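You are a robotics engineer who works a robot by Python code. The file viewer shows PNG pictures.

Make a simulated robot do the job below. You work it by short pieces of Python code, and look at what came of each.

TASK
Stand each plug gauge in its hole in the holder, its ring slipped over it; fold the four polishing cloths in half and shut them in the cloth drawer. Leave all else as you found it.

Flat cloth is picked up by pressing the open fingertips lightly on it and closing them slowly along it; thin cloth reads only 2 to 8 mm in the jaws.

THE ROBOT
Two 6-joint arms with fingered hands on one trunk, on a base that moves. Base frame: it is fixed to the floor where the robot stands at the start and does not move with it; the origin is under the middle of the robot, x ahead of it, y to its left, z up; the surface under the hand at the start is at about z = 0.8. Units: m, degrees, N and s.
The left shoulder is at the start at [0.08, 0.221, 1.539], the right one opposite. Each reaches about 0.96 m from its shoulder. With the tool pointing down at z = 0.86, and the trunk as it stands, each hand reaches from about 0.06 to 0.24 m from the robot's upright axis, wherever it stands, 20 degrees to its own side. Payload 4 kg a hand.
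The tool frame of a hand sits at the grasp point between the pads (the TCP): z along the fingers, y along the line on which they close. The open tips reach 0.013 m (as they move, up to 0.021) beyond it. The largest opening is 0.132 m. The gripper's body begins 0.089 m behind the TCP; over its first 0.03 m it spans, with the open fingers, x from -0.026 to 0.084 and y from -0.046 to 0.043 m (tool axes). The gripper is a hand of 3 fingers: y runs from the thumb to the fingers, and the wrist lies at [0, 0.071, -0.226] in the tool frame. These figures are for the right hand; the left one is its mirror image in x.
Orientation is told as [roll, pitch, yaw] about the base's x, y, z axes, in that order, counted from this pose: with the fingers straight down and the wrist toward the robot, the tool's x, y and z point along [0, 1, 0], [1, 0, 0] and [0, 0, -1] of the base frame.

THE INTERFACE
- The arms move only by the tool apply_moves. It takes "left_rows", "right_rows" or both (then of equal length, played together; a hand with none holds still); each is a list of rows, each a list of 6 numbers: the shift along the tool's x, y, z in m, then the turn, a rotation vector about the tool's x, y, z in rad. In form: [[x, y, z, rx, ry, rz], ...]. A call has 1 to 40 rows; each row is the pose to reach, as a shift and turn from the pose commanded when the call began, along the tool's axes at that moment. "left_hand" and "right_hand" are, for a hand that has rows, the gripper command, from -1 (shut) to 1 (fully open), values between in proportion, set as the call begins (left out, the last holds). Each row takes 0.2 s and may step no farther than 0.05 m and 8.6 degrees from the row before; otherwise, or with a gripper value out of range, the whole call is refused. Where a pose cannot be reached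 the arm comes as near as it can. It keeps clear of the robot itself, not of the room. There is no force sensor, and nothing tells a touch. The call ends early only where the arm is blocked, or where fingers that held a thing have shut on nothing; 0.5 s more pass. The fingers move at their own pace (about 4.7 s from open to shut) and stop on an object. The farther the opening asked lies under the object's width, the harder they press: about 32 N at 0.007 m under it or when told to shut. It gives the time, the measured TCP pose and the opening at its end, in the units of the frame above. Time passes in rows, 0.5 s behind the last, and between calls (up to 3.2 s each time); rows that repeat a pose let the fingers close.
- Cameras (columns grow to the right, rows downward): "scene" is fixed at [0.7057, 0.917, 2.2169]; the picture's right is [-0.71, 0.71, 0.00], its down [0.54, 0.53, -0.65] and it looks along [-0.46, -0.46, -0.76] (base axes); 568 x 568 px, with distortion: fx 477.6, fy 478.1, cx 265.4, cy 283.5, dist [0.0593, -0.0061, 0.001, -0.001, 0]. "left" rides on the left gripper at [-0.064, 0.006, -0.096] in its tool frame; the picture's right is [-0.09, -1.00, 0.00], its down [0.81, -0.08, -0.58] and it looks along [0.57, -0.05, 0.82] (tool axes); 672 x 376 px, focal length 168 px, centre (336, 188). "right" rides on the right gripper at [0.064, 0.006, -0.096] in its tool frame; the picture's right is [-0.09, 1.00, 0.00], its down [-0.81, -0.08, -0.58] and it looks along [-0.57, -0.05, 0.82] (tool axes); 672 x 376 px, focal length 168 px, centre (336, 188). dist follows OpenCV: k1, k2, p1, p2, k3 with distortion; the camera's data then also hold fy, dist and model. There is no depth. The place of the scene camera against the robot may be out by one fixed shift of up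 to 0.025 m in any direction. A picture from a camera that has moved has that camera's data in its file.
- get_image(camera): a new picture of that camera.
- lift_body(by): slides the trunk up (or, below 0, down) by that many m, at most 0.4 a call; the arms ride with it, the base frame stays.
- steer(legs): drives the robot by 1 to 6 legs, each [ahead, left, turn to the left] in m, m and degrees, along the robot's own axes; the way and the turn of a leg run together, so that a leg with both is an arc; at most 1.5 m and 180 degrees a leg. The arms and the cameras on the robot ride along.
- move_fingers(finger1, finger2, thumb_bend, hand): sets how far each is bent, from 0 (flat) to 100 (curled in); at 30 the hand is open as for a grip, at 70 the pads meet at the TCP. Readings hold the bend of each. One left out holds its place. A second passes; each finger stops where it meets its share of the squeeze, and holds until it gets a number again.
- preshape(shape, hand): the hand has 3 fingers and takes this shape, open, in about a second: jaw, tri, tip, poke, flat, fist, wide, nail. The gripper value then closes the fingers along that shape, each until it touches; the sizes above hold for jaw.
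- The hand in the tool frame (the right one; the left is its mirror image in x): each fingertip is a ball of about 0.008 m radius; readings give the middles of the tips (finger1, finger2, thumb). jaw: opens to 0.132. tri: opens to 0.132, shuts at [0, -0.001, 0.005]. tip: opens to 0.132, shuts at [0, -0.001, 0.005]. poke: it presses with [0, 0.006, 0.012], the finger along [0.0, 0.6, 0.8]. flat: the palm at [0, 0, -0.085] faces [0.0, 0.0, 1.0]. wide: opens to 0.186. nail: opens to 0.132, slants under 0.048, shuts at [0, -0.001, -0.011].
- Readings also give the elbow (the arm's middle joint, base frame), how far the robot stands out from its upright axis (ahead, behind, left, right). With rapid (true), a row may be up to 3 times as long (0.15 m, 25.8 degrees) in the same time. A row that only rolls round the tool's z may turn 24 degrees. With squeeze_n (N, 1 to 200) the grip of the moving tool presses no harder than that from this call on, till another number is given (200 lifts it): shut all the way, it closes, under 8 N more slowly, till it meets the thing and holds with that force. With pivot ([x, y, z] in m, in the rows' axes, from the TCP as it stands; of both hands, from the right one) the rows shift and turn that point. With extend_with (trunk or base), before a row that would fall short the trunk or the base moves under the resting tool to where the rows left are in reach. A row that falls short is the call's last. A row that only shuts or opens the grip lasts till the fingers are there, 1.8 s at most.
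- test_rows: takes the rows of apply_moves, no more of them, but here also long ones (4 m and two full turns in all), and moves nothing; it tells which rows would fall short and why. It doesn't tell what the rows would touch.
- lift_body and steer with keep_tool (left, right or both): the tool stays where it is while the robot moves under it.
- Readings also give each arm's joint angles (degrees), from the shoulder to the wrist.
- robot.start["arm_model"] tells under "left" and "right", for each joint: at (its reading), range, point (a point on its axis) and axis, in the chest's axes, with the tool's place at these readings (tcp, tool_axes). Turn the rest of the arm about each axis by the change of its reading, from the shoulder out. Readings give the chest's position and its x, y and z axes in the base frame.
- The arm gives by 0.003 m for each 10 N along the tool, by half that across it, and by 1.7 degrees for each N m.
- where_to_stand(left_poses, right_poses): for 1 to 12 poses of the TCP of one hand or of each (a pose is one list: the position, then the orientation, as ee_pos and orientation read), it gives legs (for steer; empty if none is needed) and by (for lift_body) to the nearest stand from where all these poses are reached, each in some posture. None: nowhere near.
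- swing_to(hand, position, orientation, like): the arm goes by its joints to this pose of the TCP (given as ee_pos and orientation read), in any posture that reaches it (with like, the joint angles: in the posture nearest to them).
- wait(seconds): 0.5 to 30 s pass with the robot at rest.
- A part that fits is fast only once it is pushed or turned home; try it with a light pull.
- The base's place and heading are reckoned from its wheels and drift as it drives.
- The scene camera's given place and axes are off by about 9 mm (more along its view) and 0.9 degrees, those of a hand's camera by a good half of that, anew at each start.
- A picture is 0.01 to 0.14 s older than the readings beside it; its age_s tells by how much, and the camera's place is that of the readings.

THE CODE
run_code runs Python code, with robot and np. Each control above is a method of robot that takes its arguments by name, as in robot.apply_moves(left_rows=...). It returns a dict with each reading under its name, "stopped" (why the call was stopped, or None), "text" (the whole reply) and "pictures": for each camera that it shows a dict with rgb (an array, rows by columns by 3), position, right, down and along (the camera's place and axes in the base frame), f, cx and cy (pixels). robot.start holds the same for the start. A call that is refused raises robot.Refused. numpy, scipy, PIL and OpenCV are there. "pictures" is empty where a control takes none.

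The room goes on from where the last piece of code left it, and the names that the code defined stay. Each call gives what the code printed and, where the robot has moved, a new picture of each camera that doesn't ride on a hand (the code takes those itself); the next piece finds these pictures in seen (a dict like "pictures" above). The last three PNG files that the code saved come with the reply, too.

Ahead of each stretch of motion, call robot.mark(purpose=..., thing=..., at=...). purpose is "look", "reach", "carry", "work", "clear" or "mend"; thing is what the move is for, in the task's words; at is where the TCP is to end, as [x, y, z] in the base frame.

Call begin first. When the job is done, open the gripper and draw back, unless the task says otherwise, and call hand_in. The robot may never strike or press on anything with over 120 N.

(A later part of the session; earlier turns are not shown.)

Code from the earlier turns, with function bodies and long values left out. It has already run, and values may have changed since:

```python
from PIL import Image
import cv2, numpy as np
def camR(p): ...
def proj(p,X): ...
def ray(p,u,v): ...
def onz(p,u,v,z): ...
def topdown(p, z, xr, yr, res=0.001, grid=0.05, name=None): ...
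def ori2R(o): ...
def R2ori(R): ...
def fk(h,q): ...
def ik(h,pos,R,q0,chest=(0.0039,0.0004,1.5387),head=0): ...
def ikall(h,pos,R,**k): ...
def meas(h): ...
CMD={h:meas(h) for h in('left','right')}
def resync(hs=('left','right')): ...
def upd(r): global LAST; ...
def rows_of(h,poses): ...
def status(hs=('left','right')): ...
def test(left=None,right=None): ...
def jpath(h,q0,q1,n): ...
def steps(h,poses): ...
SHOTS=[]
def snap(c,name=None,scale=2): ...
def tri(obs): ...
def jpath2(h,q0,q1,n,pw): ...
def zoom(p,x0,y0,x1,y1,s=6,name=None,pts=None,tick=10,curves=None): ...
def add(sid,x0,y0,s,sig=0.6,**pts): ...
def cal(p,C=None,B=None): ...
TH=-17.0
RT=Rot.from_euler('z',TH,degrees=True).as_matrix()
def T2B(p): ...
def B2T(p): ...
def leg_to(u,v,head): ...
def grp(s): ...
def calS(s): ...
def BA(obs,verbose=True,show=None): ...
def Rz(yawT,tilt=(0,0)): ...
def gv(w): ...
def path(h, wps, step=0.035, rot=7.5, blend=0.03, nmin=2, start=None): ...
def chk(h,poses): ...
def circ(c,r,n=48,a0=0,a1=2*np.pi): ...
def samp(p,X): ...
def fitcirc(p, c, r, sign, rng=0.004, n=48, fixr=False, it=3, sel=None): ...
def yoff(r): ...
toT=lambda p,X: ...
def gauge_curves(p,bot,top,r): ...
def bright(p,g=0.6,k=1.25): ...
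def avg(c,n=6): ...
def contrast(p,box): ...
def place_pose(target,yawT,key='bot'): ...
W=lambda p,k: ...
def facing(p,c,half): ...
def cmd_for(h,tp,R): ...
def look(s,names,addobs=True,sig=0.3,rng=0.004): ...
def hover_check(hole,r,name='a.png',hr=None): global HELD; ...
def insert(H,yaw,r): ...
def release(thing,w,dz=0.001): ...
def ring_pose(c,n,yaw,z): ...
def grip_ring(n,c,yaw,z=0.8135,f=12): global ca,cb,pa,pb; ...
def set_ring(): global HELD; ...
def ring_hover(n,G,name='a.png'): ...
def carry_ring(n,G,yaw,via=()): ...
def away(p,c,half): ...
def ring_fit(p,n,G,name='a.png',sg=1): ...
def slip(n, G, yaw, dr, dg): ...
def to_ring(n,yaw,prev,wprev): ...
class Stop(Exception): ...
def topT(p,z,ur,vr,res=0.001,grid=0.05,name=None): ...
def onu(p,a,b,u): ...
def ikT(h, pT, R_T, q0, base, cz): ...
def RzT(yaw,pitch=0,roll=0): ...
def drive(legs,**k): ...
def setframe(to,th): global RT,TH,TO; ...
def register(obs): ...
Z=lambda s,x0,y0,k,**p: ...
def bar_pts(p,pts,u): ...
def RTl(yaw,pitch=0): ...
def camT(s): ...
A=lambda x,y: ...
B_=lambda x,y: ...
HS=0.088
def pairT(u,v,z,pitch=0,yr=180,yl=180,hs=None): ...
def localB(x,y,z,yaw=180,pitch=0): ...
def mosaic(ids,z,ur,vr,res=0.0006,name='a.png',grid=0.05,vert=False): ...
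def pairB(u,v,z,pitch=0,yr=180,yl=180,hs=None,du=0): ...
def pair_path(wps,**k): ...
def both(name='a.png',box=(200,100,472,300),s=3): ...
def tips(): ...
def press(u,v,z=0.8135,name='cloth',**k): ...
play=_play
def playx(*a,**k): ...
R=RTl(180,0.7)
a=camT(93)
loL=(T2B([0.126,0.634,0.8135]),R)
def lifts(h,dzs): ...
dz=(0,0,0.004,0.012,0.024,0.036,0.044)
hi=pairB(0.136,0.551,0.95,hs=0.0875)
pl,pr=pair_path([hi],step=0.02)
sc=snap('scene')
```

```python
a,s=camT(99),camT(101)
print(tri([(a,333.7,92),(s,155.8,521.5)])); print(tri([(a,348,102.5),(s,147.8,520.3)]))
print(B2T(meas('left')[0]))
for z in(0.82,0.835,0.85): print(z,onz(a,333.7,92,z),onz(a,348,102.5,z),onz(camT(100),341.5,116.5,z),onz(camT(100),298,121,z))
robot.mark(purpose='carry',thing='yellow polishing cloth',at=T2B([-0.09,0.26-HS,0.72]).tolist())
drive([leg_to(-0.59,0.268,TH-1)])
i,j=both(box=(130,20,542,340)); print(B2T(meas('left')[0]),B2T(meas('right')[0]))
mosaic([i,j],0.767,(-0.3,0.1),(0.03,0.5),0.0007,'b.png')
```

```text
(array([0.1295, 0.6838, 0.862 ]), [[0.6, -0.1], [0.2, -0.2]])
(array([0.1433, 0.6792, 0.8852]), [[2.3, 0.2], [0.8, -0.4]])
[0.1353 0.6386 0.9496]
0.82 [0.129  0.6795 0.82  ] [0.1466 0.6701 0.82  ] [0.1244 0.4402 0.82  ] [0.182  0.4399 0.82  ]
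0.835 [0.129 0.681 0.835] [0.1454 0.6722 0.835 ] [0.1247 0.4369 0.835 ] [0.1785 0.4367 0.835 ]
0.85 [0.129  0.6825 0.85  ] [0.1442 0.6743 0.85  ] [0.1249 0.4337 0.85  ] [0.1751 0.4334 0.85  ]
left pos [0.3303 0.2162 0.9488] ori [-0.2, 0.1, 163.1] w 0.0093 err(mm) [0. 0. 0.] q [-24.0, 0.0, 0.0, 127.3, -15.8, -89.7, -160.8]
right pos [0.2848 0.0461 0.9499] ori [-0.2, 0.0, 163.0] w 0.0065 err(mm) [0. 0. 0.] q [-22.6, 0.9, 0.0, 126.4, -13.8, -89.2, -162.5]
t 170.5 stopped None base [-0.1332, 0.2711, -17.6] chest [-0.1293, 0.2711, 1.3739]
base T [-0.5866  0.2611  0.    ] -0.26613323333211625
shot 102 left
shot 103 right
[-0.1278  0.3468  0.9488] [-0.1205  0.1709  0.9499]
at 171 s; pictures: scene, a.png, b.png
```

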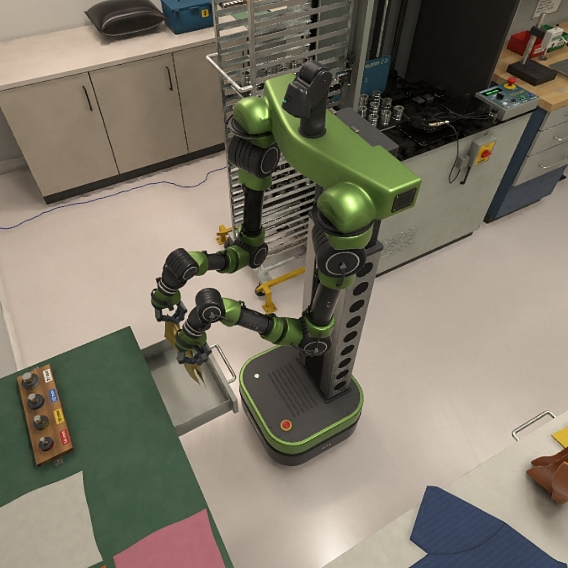

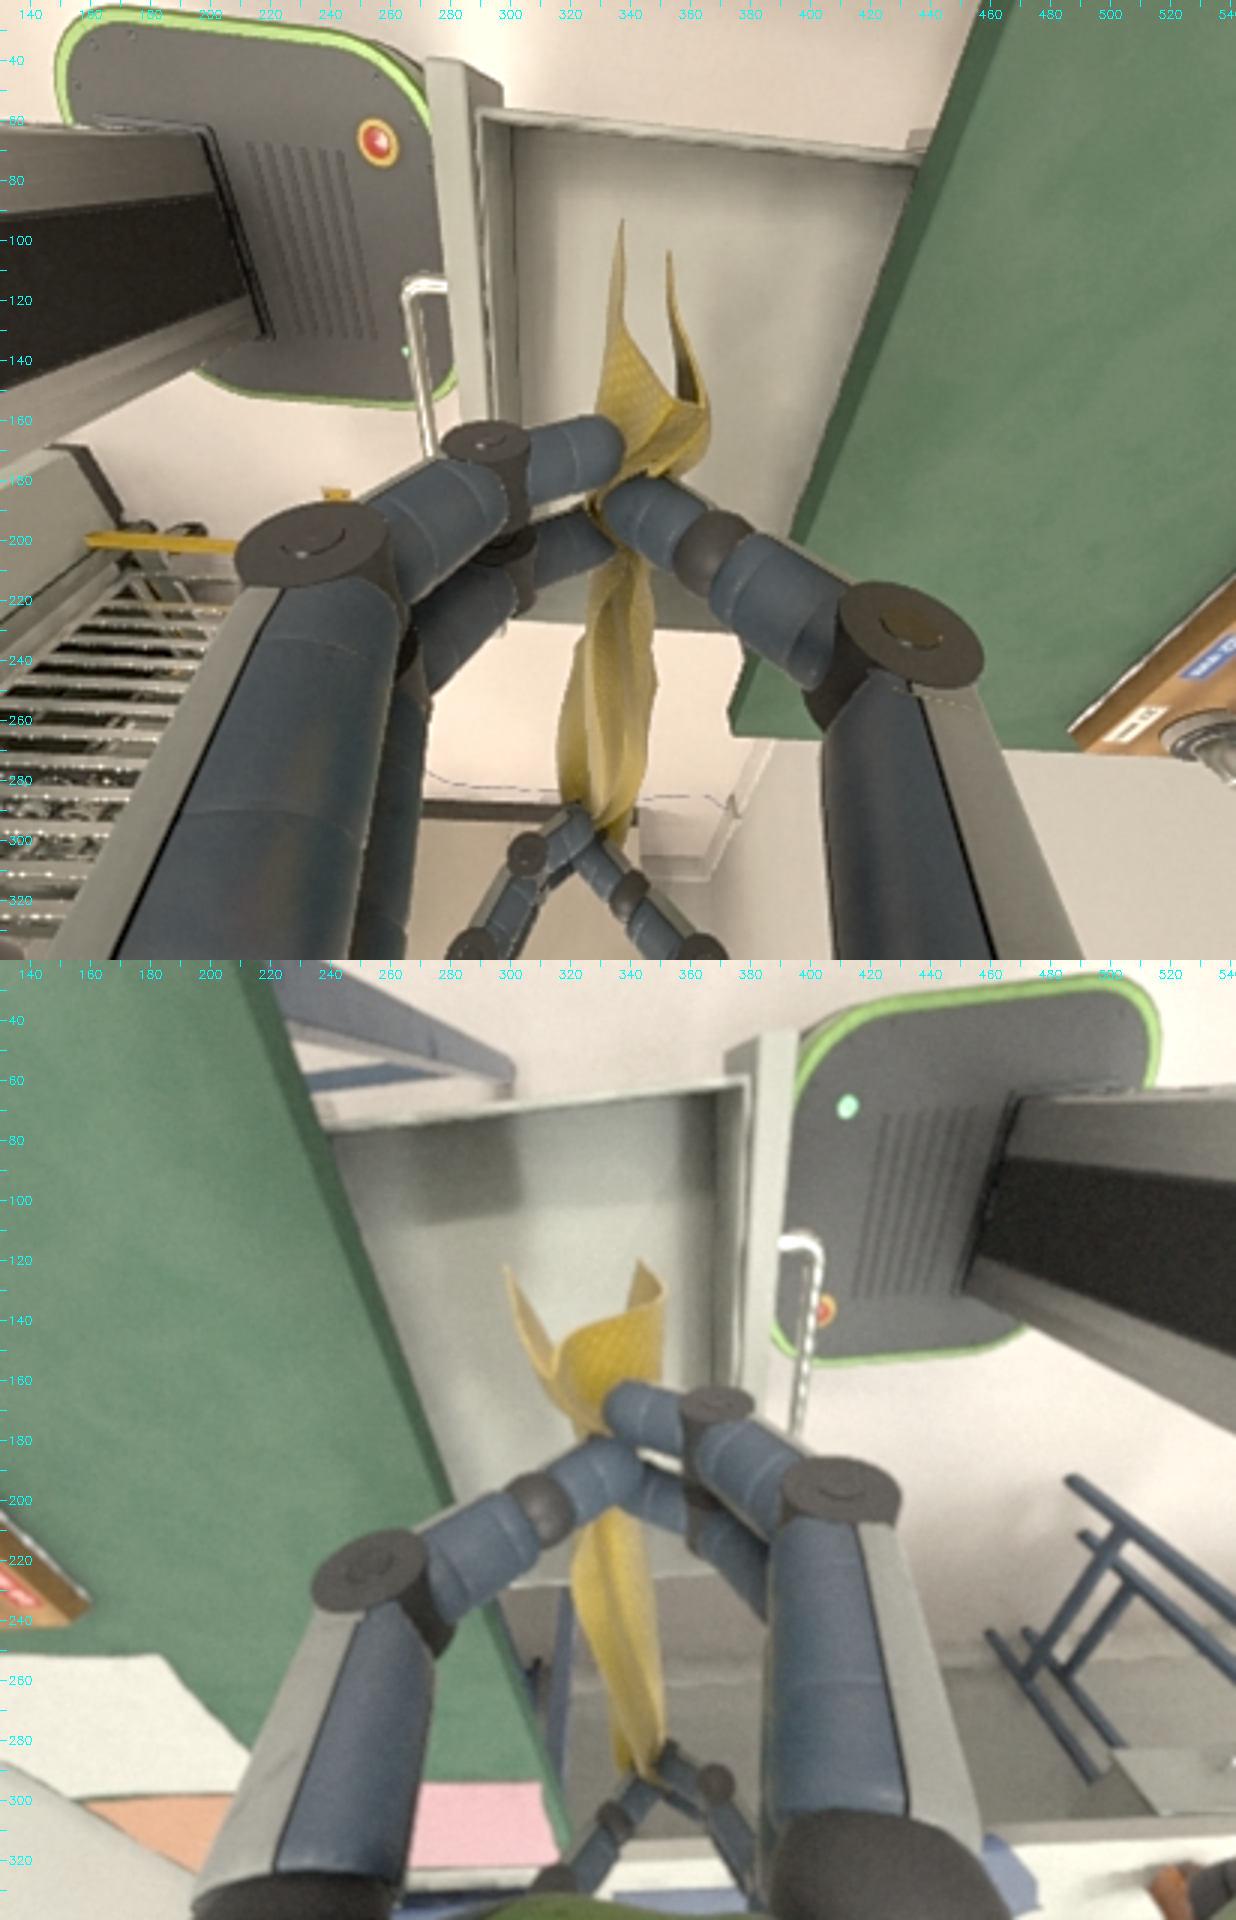

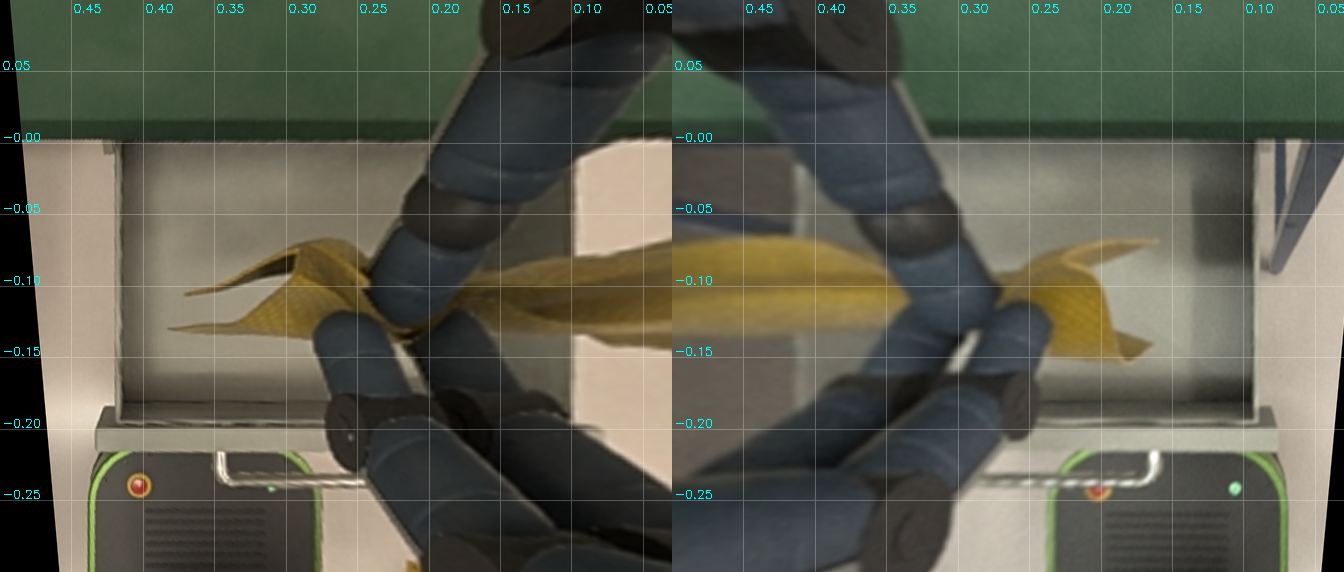

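```python
VC=0.257
def layB(u,z,dur=0.006,pitch=0,hs=0.0875):
    P_=pairB(u,VC,z,pitch=pitch,hs=hs); P_['right']=(P_['right'][0]+RT@[dur,0,0],P_['right'][1]); return P_
w1=[layB(-0.235,0.905),layB(-0.272,0.88),layB(-0.262,0.852),layB(-0.22,0.835),layB(-0.17,0.80),layB(-0.135,0.768)]
pl,pr=pair_path(w1,step=0.02,blend=0.025); print(len(pl)); test(pl,pr)
play(pl,pr); tips(); i,j=both(box=(130,20,542,340))
```

```text
19
every row is in reach
left fingertips at the last pose, as now bent (base frame): [[0.318, 0.229, 0.767], [0.311, 0.206, 0.767], [0.326, 0.214, 0.769]]
right fingertips at the last pose, as now bent (base frame): [[0.26, 0.038, 0.764], [0.268, 0.061, 0.765], [0.272, 0.047, 0.77]]
left pos [0.3211 0.2153 0.7686] ori [0.1, -0.1, 162.5] w 0.0093 err(mm) [-1.6 -0.9  0.6] q [-24.4, -8.3, 0.0, 104.2, -17.9, -59.8, -151.4]
right pos [0.2741 0.0461 0.769 ] ori [-0.2, 0.0, 162.6] w 0.0065 err(mm) [-2.2 -1.2  1. ] q [-23.1, -7.8, 0.0, 103.8, -16.8, -59.2, -153.2]
t 175.3 stopped None base [-0.1334, 0.2709, -17.6] chest [-0.132, 0.2696, 1.374]
L [[-0.0121, 0.0071, 0.0017], [0.0119, 0.0076, 0.0023], [0.0001, -0.0055, -0.0004]] R [[0.0124, 0.0112, 0.0038], [-0.0123, 0.0105, 0.0027], [0.0, 0.0031, -0.0027]]
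shot 104 left
shot 105 right
at 175 s; pictures: scene, a.png
```

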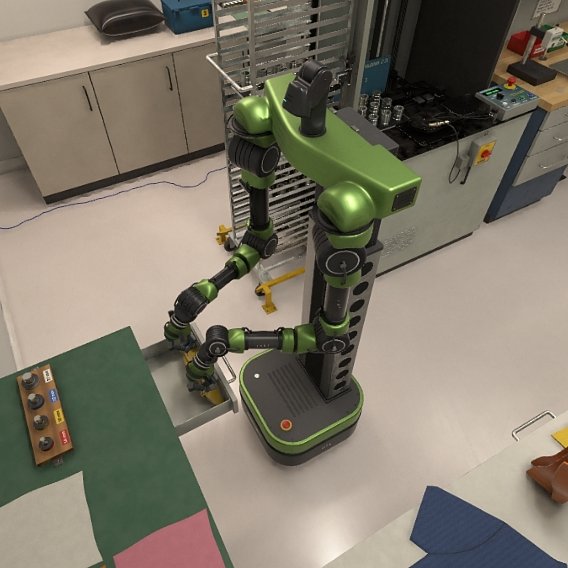

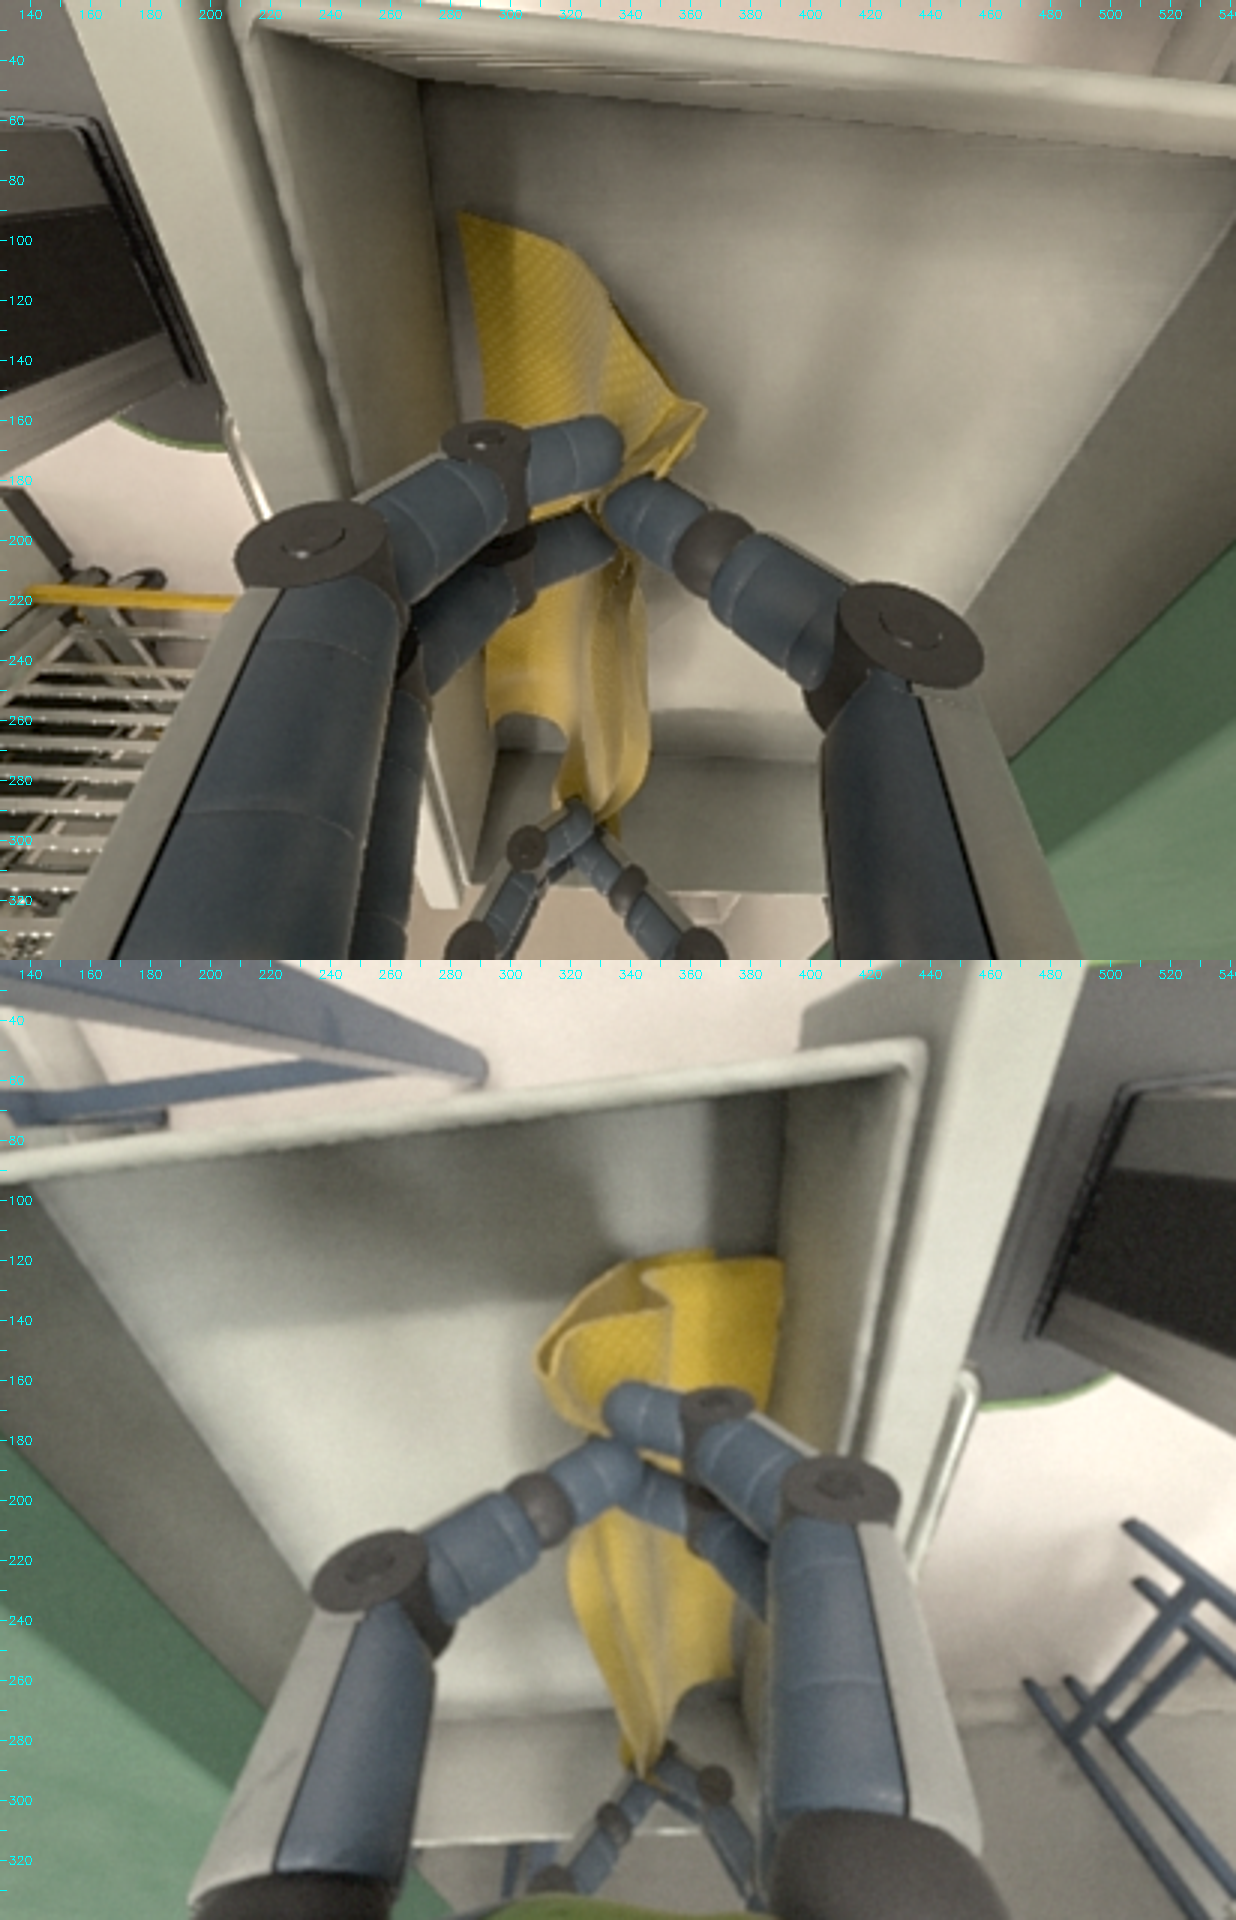

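```python
a,b=camT(104),camT(105)
print(tri([(a,130+497/3,20+749/3),(camT(77),120+482/7,300+290/7)]))
print([onz(a,130+497/3,20+749/3,z) for z in(0.685,0.693,0.70)],[onz(a,130+421/3,20+81/3,z) for z in(0.685,0.693,0.70)])
print([onz(b,130+425/3,20+(1723-960)/3,z) for z in(0.685,0.693,0.70)])
pl,pr=pair_path([layB(-0.105,0.74),layB(-0.085,0.724),layB(-0.075,0.719)],step=0.016,blend=0.015)
play(pl,pr); i,j=both(box=(130,20,542,340))
```

```text
(array([-0.1823,  0.1035,  0.6976]), [[5.5, 0.4], [2.6, -0.8]])
[array([-0.1962,  0.0805,  0.685 ]), array([-0.1937,  0.0955,  0.693 ]), array([-0.1915,  0.1086,  0.7   ])] [array([-0.1953,  0.4158,  0.685 ]), array([-0.1929,  0.4153,  0.693 ]), array([-0.1908,  0.4149,  0.7   ])]
[array([0.0268, 0.4335, 0.685 ]), array([0.0194, 0.4189, 0.693 ]), array([0.013 , 0.4061, 0.7   ])]
left pos [0.3777 0.1973 0.72  ] ori [0.1, -0.2, 162.6] w 0.0093 err(mm) [-2.3 -1.   1. ] q [-20.7, 0.7, 0.0, 86.9, -17.1, -50.7, -152.6]
right pos [0.3316 0.0287 0.7198] ori [-0.2, 0.0, 162.5] w 0.0065 err(mm) [-2.  -0.7  0.8] q [-19.7, 1.3, 0.0, 86.0, -16.2, -50.0, -154.1]
t 177.1 stopped None base [-0.1334, 0.2709, -17.6] chest [-0.1312, 0.2694, 1.374]
shot 106 left
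shot 107 right
at 177 s; pictures: scene, a.png
```

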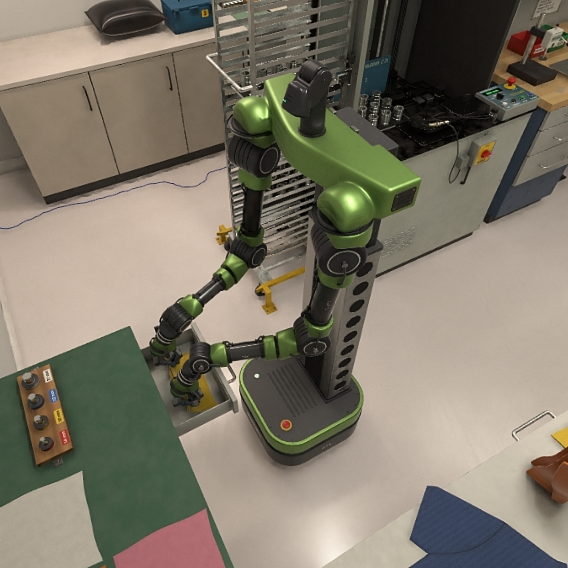

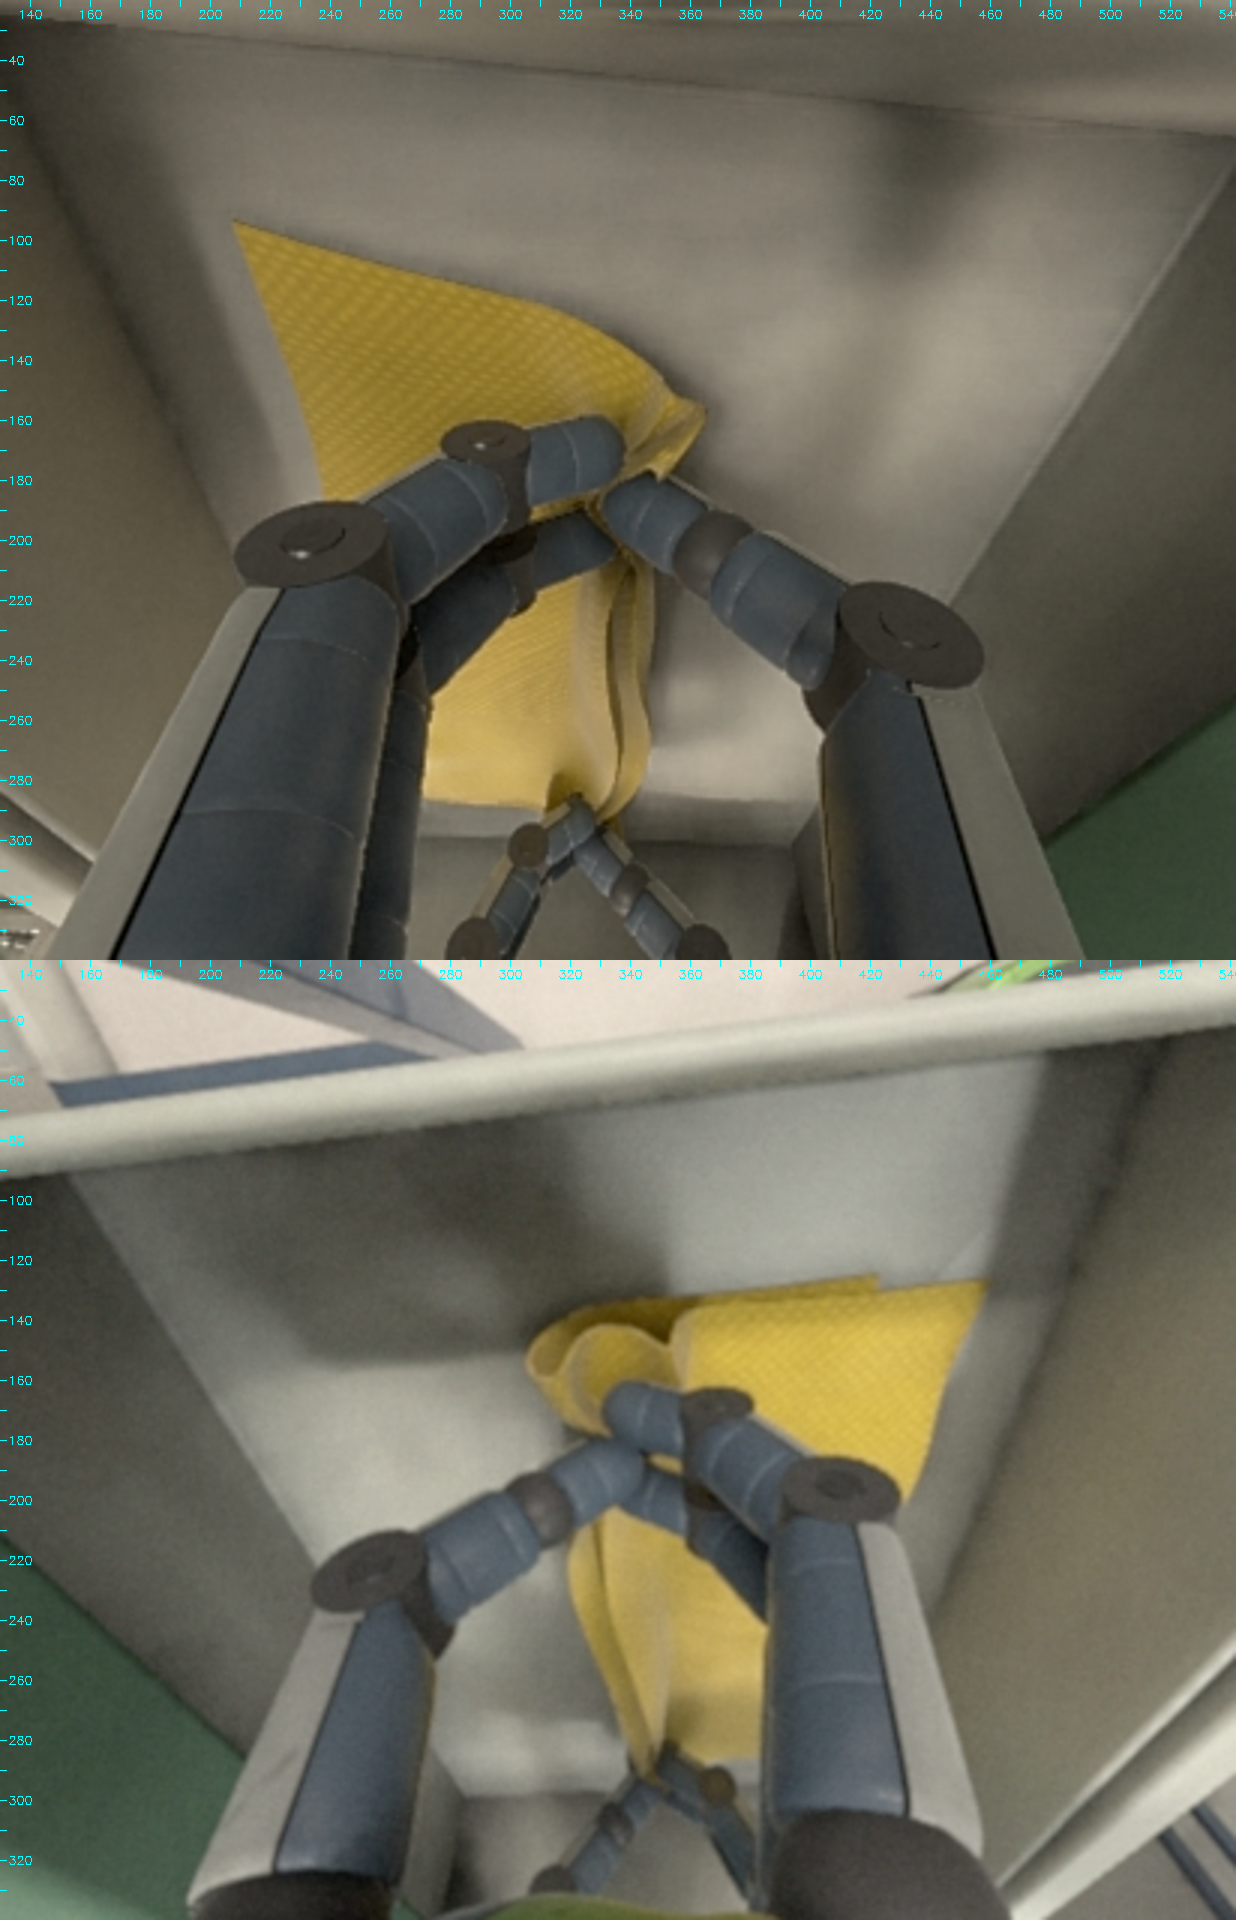

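```python
robot.mark(purpose='clear',thing='yellow polishing cloth',at=layB(-0.11,0.86)['right'][0].tolist())
play([CMD['left']]*2,[CMD['right']]*2,lh=gv(0.032),rh=gv(0.032)); tips(); both('b.png',box=(180,80,492,310))
pl,pr=pair_path([layB(-0.078,0.745,0.003),layB(-0.10,0.80,0),layB(-0.115,0.865,0)],step=0.025,blend=0.02)
play(pl,pr); tips(); i,j=both(None); mosaic([i,j],0.697,(-0.22,0.03),(0.08,0.44),0.0005,'a.png')
sc=snap('scene'); zoom(sc,130,320,250,440,8,'c.png');
```

```text
left pos [0.3779 0.1972 0.7202] ori [0.2, 0.0, 162.6] w 0.0319 err(mm) [-2.1 -1.1  1.2] q [-20.7, 0.7, 0.0, 86.9, -17.1, -50.6, -152.6]
right pos [0.3322 0.0285 0.7194] ori [-0.2, 0.1, 162.6] w 0.0335 err(mm) [-1.4 -0.9  0.4] q [-19.7, 1.5, 0.0, 85.8, -16.2, -49.8, -154.1]
t 178.2 stopped None base [-0.1334, 0.2709, -17.6] chest [-0.1315, 0.2695, 1.374]
L [[-0.0123, 0.0236, 0.0044], [0.012, 0.0237, 0.006], [0.0001, -0.0253, 0.0039]] R [[0.012, 0.0232, 0.0058], [-0.0118, 0.0242, 0.005], [0.0, -0.0265, 0.0044]]
shot 108 left
shot 109 right
left pos [0.3397 0.2089 0.866 ] ori [0.2, 0.0, 162.6] w 0.0319 err(mm) [-2.1 -1.3  1. ] q [-23.1, -3.6, 0.0, 115.9, -15.1, -75.1, -157.7]
right pos [0.2879 0.042  0.8651] ori [-0.2, 0.1, 162.6] w 0.0325 err(mm) [-1.7 -1.1  0.1] q [-22.2, -3.9, 0.0, 116.0, -14.4, -74.5, -158.8]
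t 180.3 stopped None base [-0.1335, 0.2709, -17.6] chest [-0.1319, 0.2696, 1.3739]
L [[-0.0123, 0.0236, 0.0044], [0.012, 0.0237, 0.006], [-0.0004, -0.026, 0.0036]] R [[0.012, 0.0232, 0.0058], [-0.0118, 0.0242, 0.005], [-0.0001, -0.0252, 0.0042]]
shot 110 left
shot 111 right
shot 112 scene
at 180 s; pictures: scene, b.png, a.png, c.png
```

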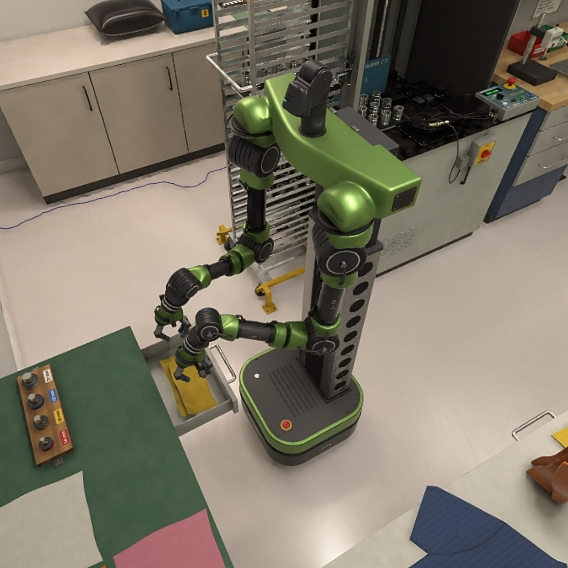

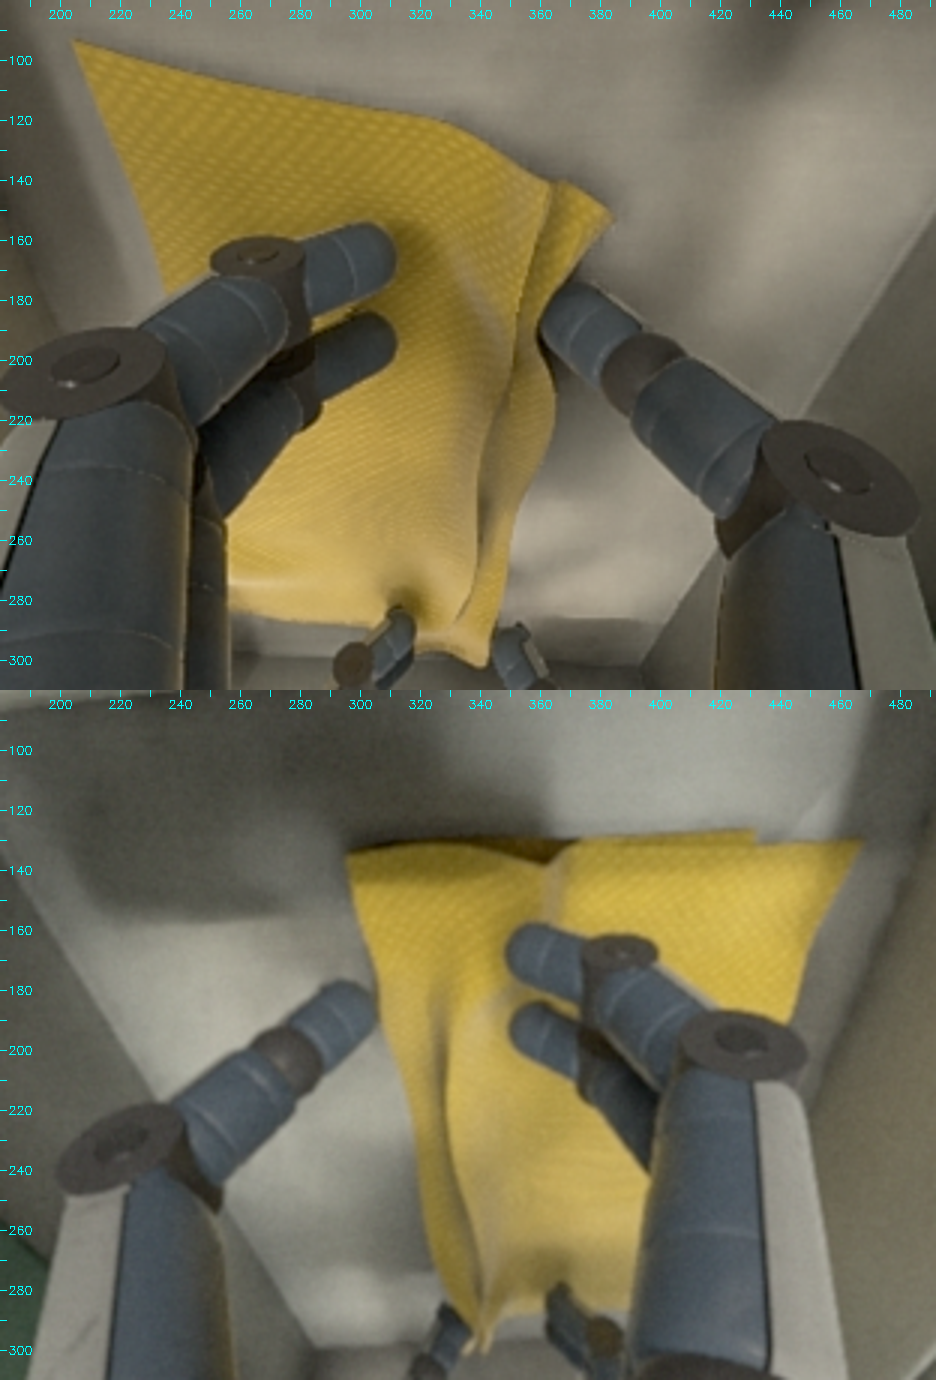

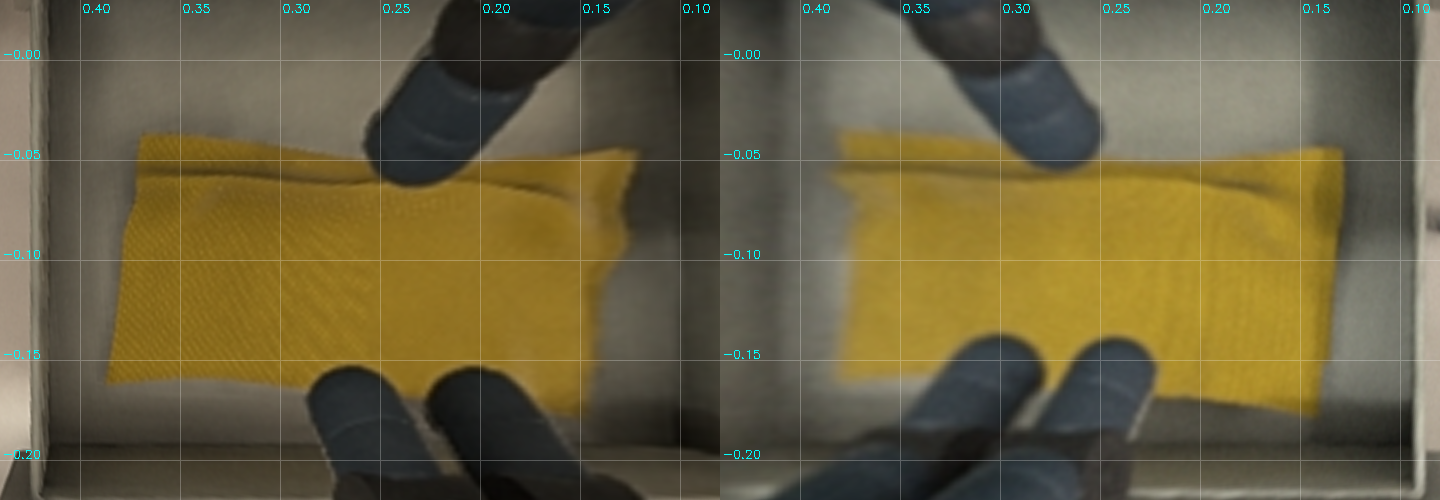

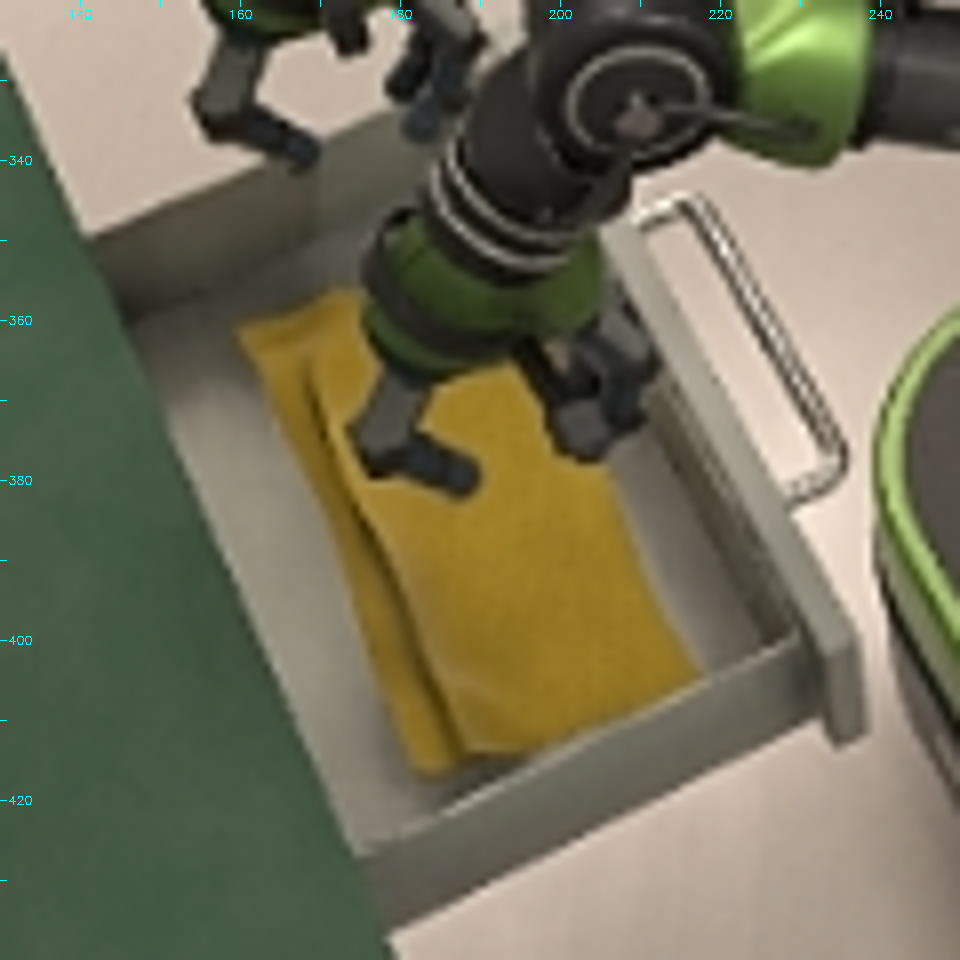

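```python
b=camT(109); print('top corner',onz(b,180+862/3,80+(841-690)/3,0.697),'bottom corner',onz(b,180+756/3,80+(829-690)/3,0.695),'fold',onz(b,180+346/3,80+(855-690)/3,0.70))
Image.fromarray(np.vstack([zoom(contrast(SHOTS[108],(190,80,400,180)),190,80,400,180,7),zoom(contrast(SHOTS[109],(280,100,490,200)),280,100,490,200,7)])).save('a.png')
Image.fromarray(np.vstack([zoom(bright(SHOTS[110]),270,85,410,240,6),zoom(bright(SHOTS[111]),270,85,410,240,6)])).save('b.png')
```

```text
top corner [-0.1765  0.1409  0.697 ] bottom corner [-0.151   0.1359  0.695 ] fold [-0.0513  0.1301  0.7   ]
at 180 s; pictures: a.png, b.png
```

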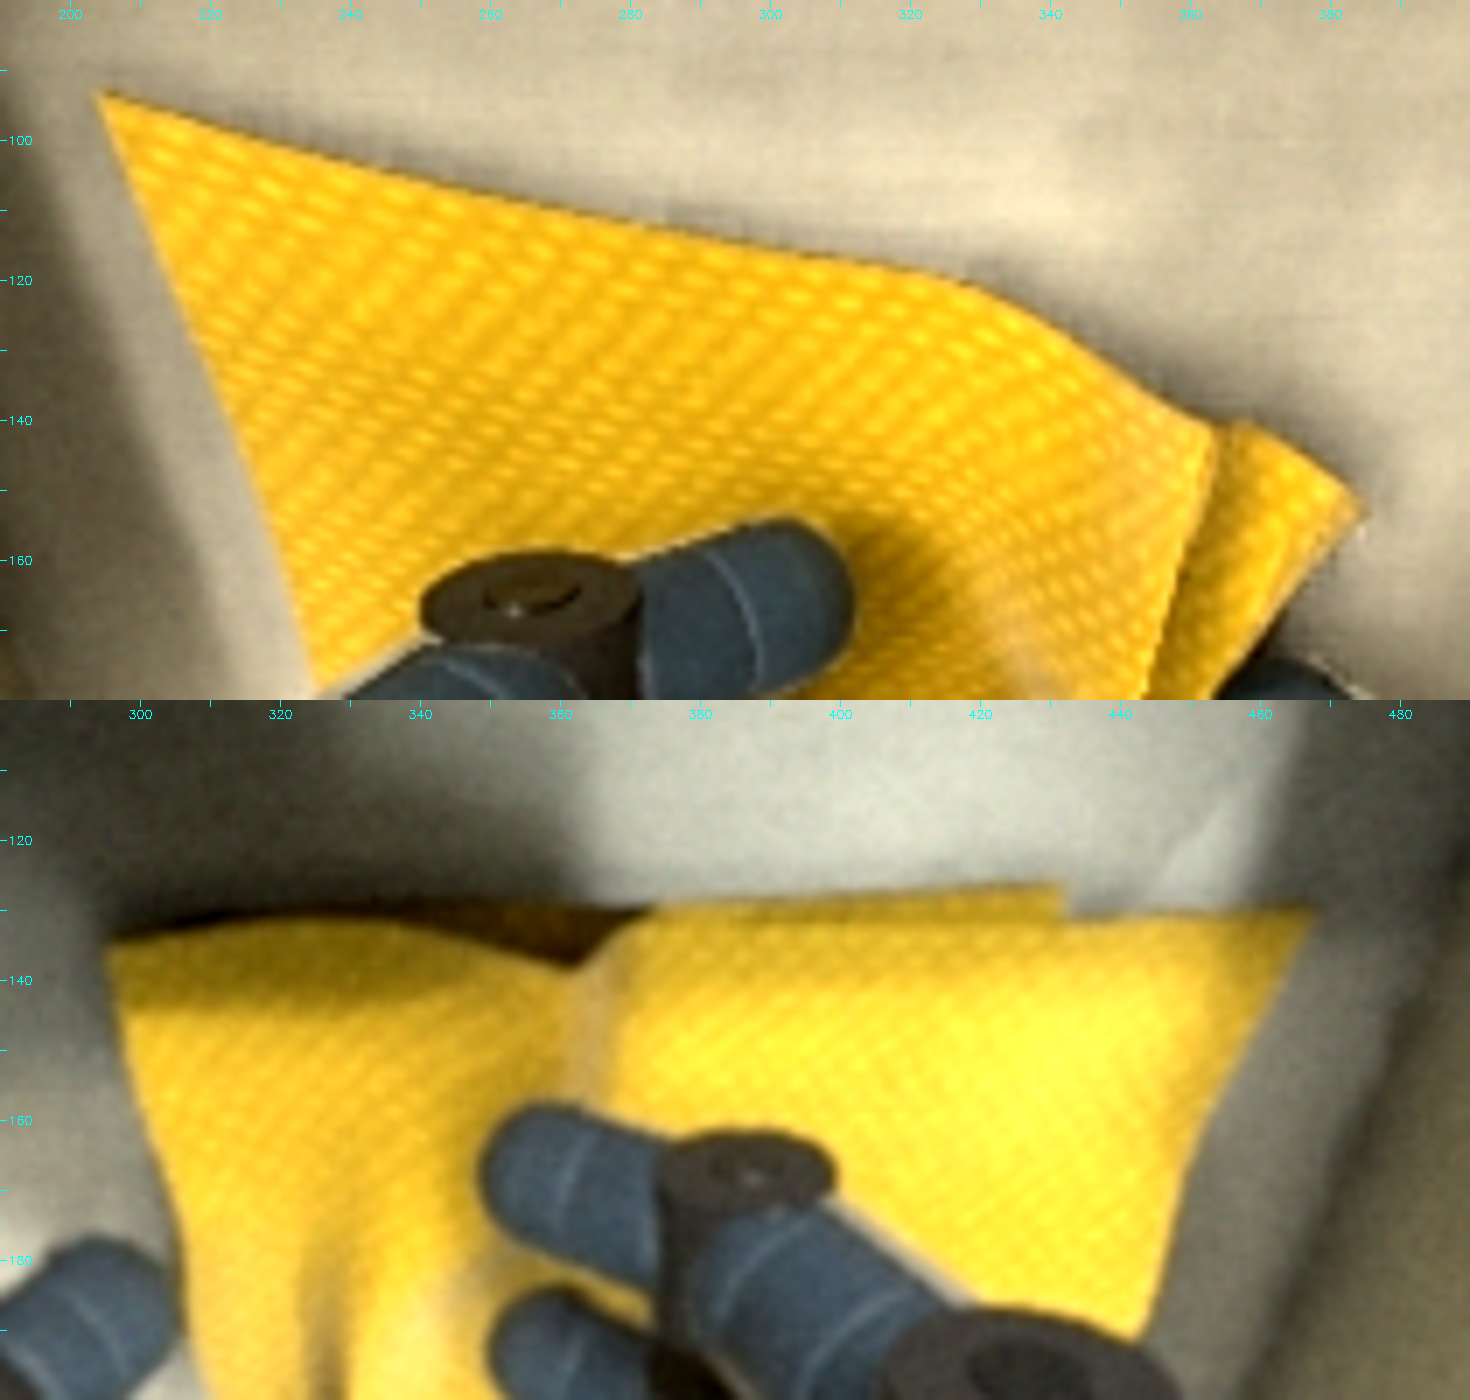

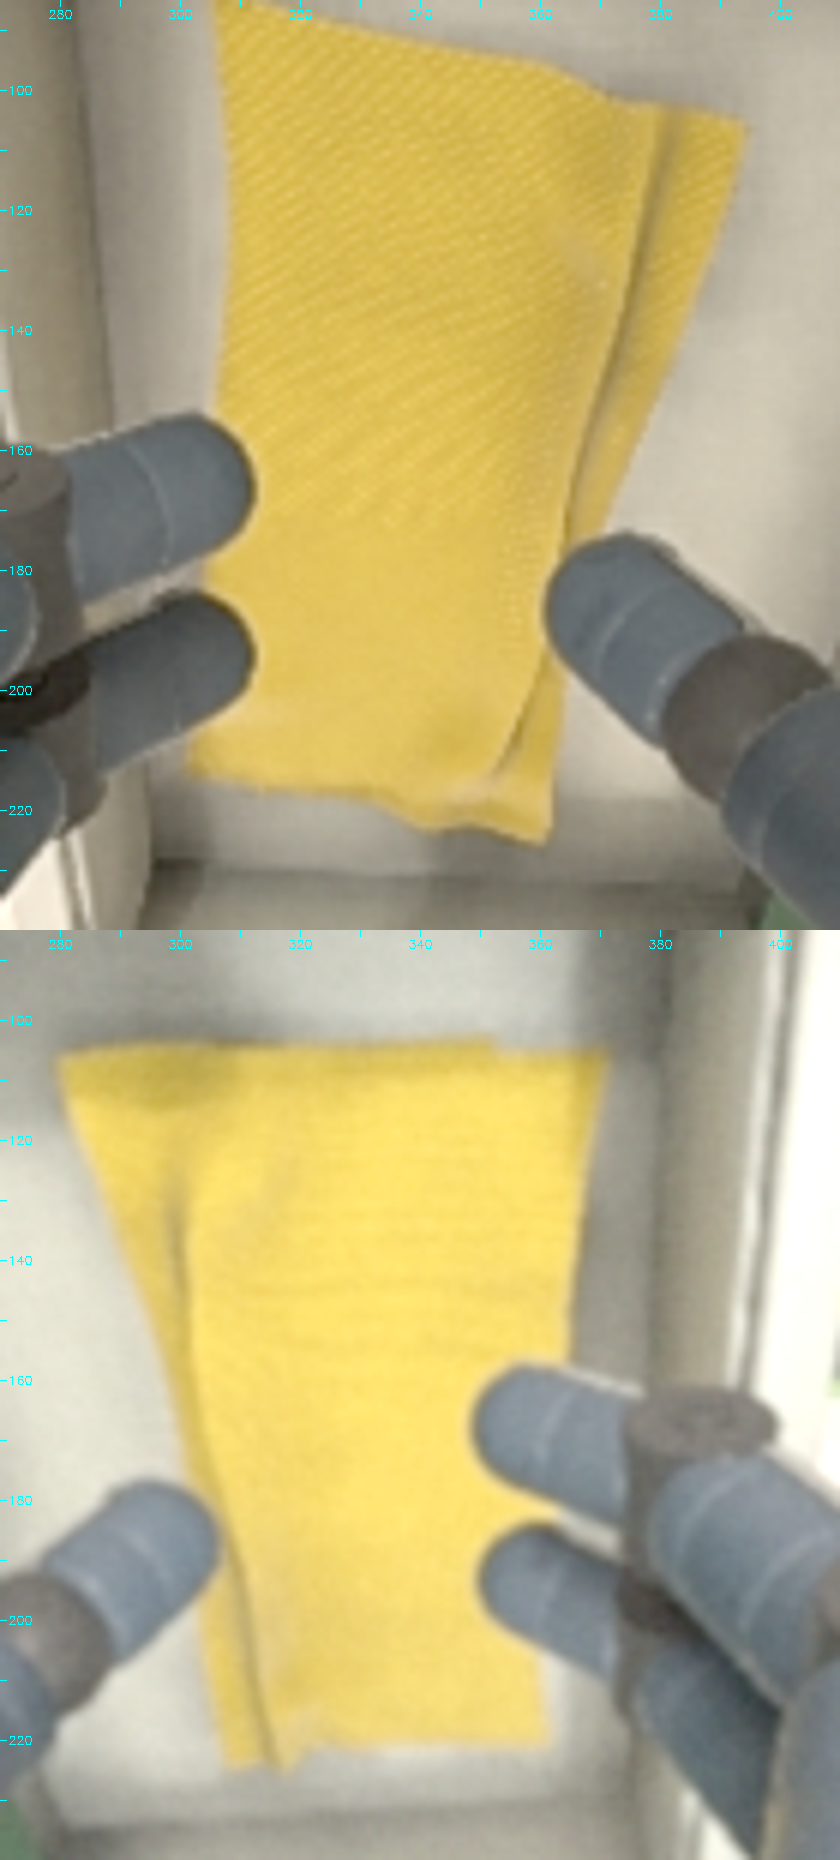

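```python
robot.mark(purpose='reach',thing='pink polishing cloth',at=T2B([0.125,0.817-HS,0.815]).tolist())
drive([leg_to(-0.345,0.765,TH)])
i,j=both(None); mosaic([i,j],0.802,(-0.05,0.4),(0.6,1.05),0.0007,'a.png'); print(B2T(meas('left')[0]),B2T(meas('right')[0]))
```

```text
left pos [0.7327 0.6218 0.8656] ori [0.0, 0.1, 161.8] w 0.0319 err(mm) [0. 0. 0.] q [-23.3, -3.7, 0.0, 116.1, -15.5, -75.1, -157.7]
right pos [0.6786 0.4547 0.8657] ori [0.0, 0.0, 161.9] w 0.0325 err(mm) [0. 0. 0.] q [-22.2, -3.9, 0.0, 116.3, -14.4, -74.7, -158.9]
t 183.4 stopped None base [0.2593, 0.6888, -18.6] chest [0.2634, 0.6886, 1.3738]
base T [-0.3363  0.7768  0.    ] -1.2661332333321162
shot 113 left
shot 114 right
[0.1355 0.8539 0.8656] [0.1337 0.6782 0.8657]
at 183 s; pictures: scene, a.png
```

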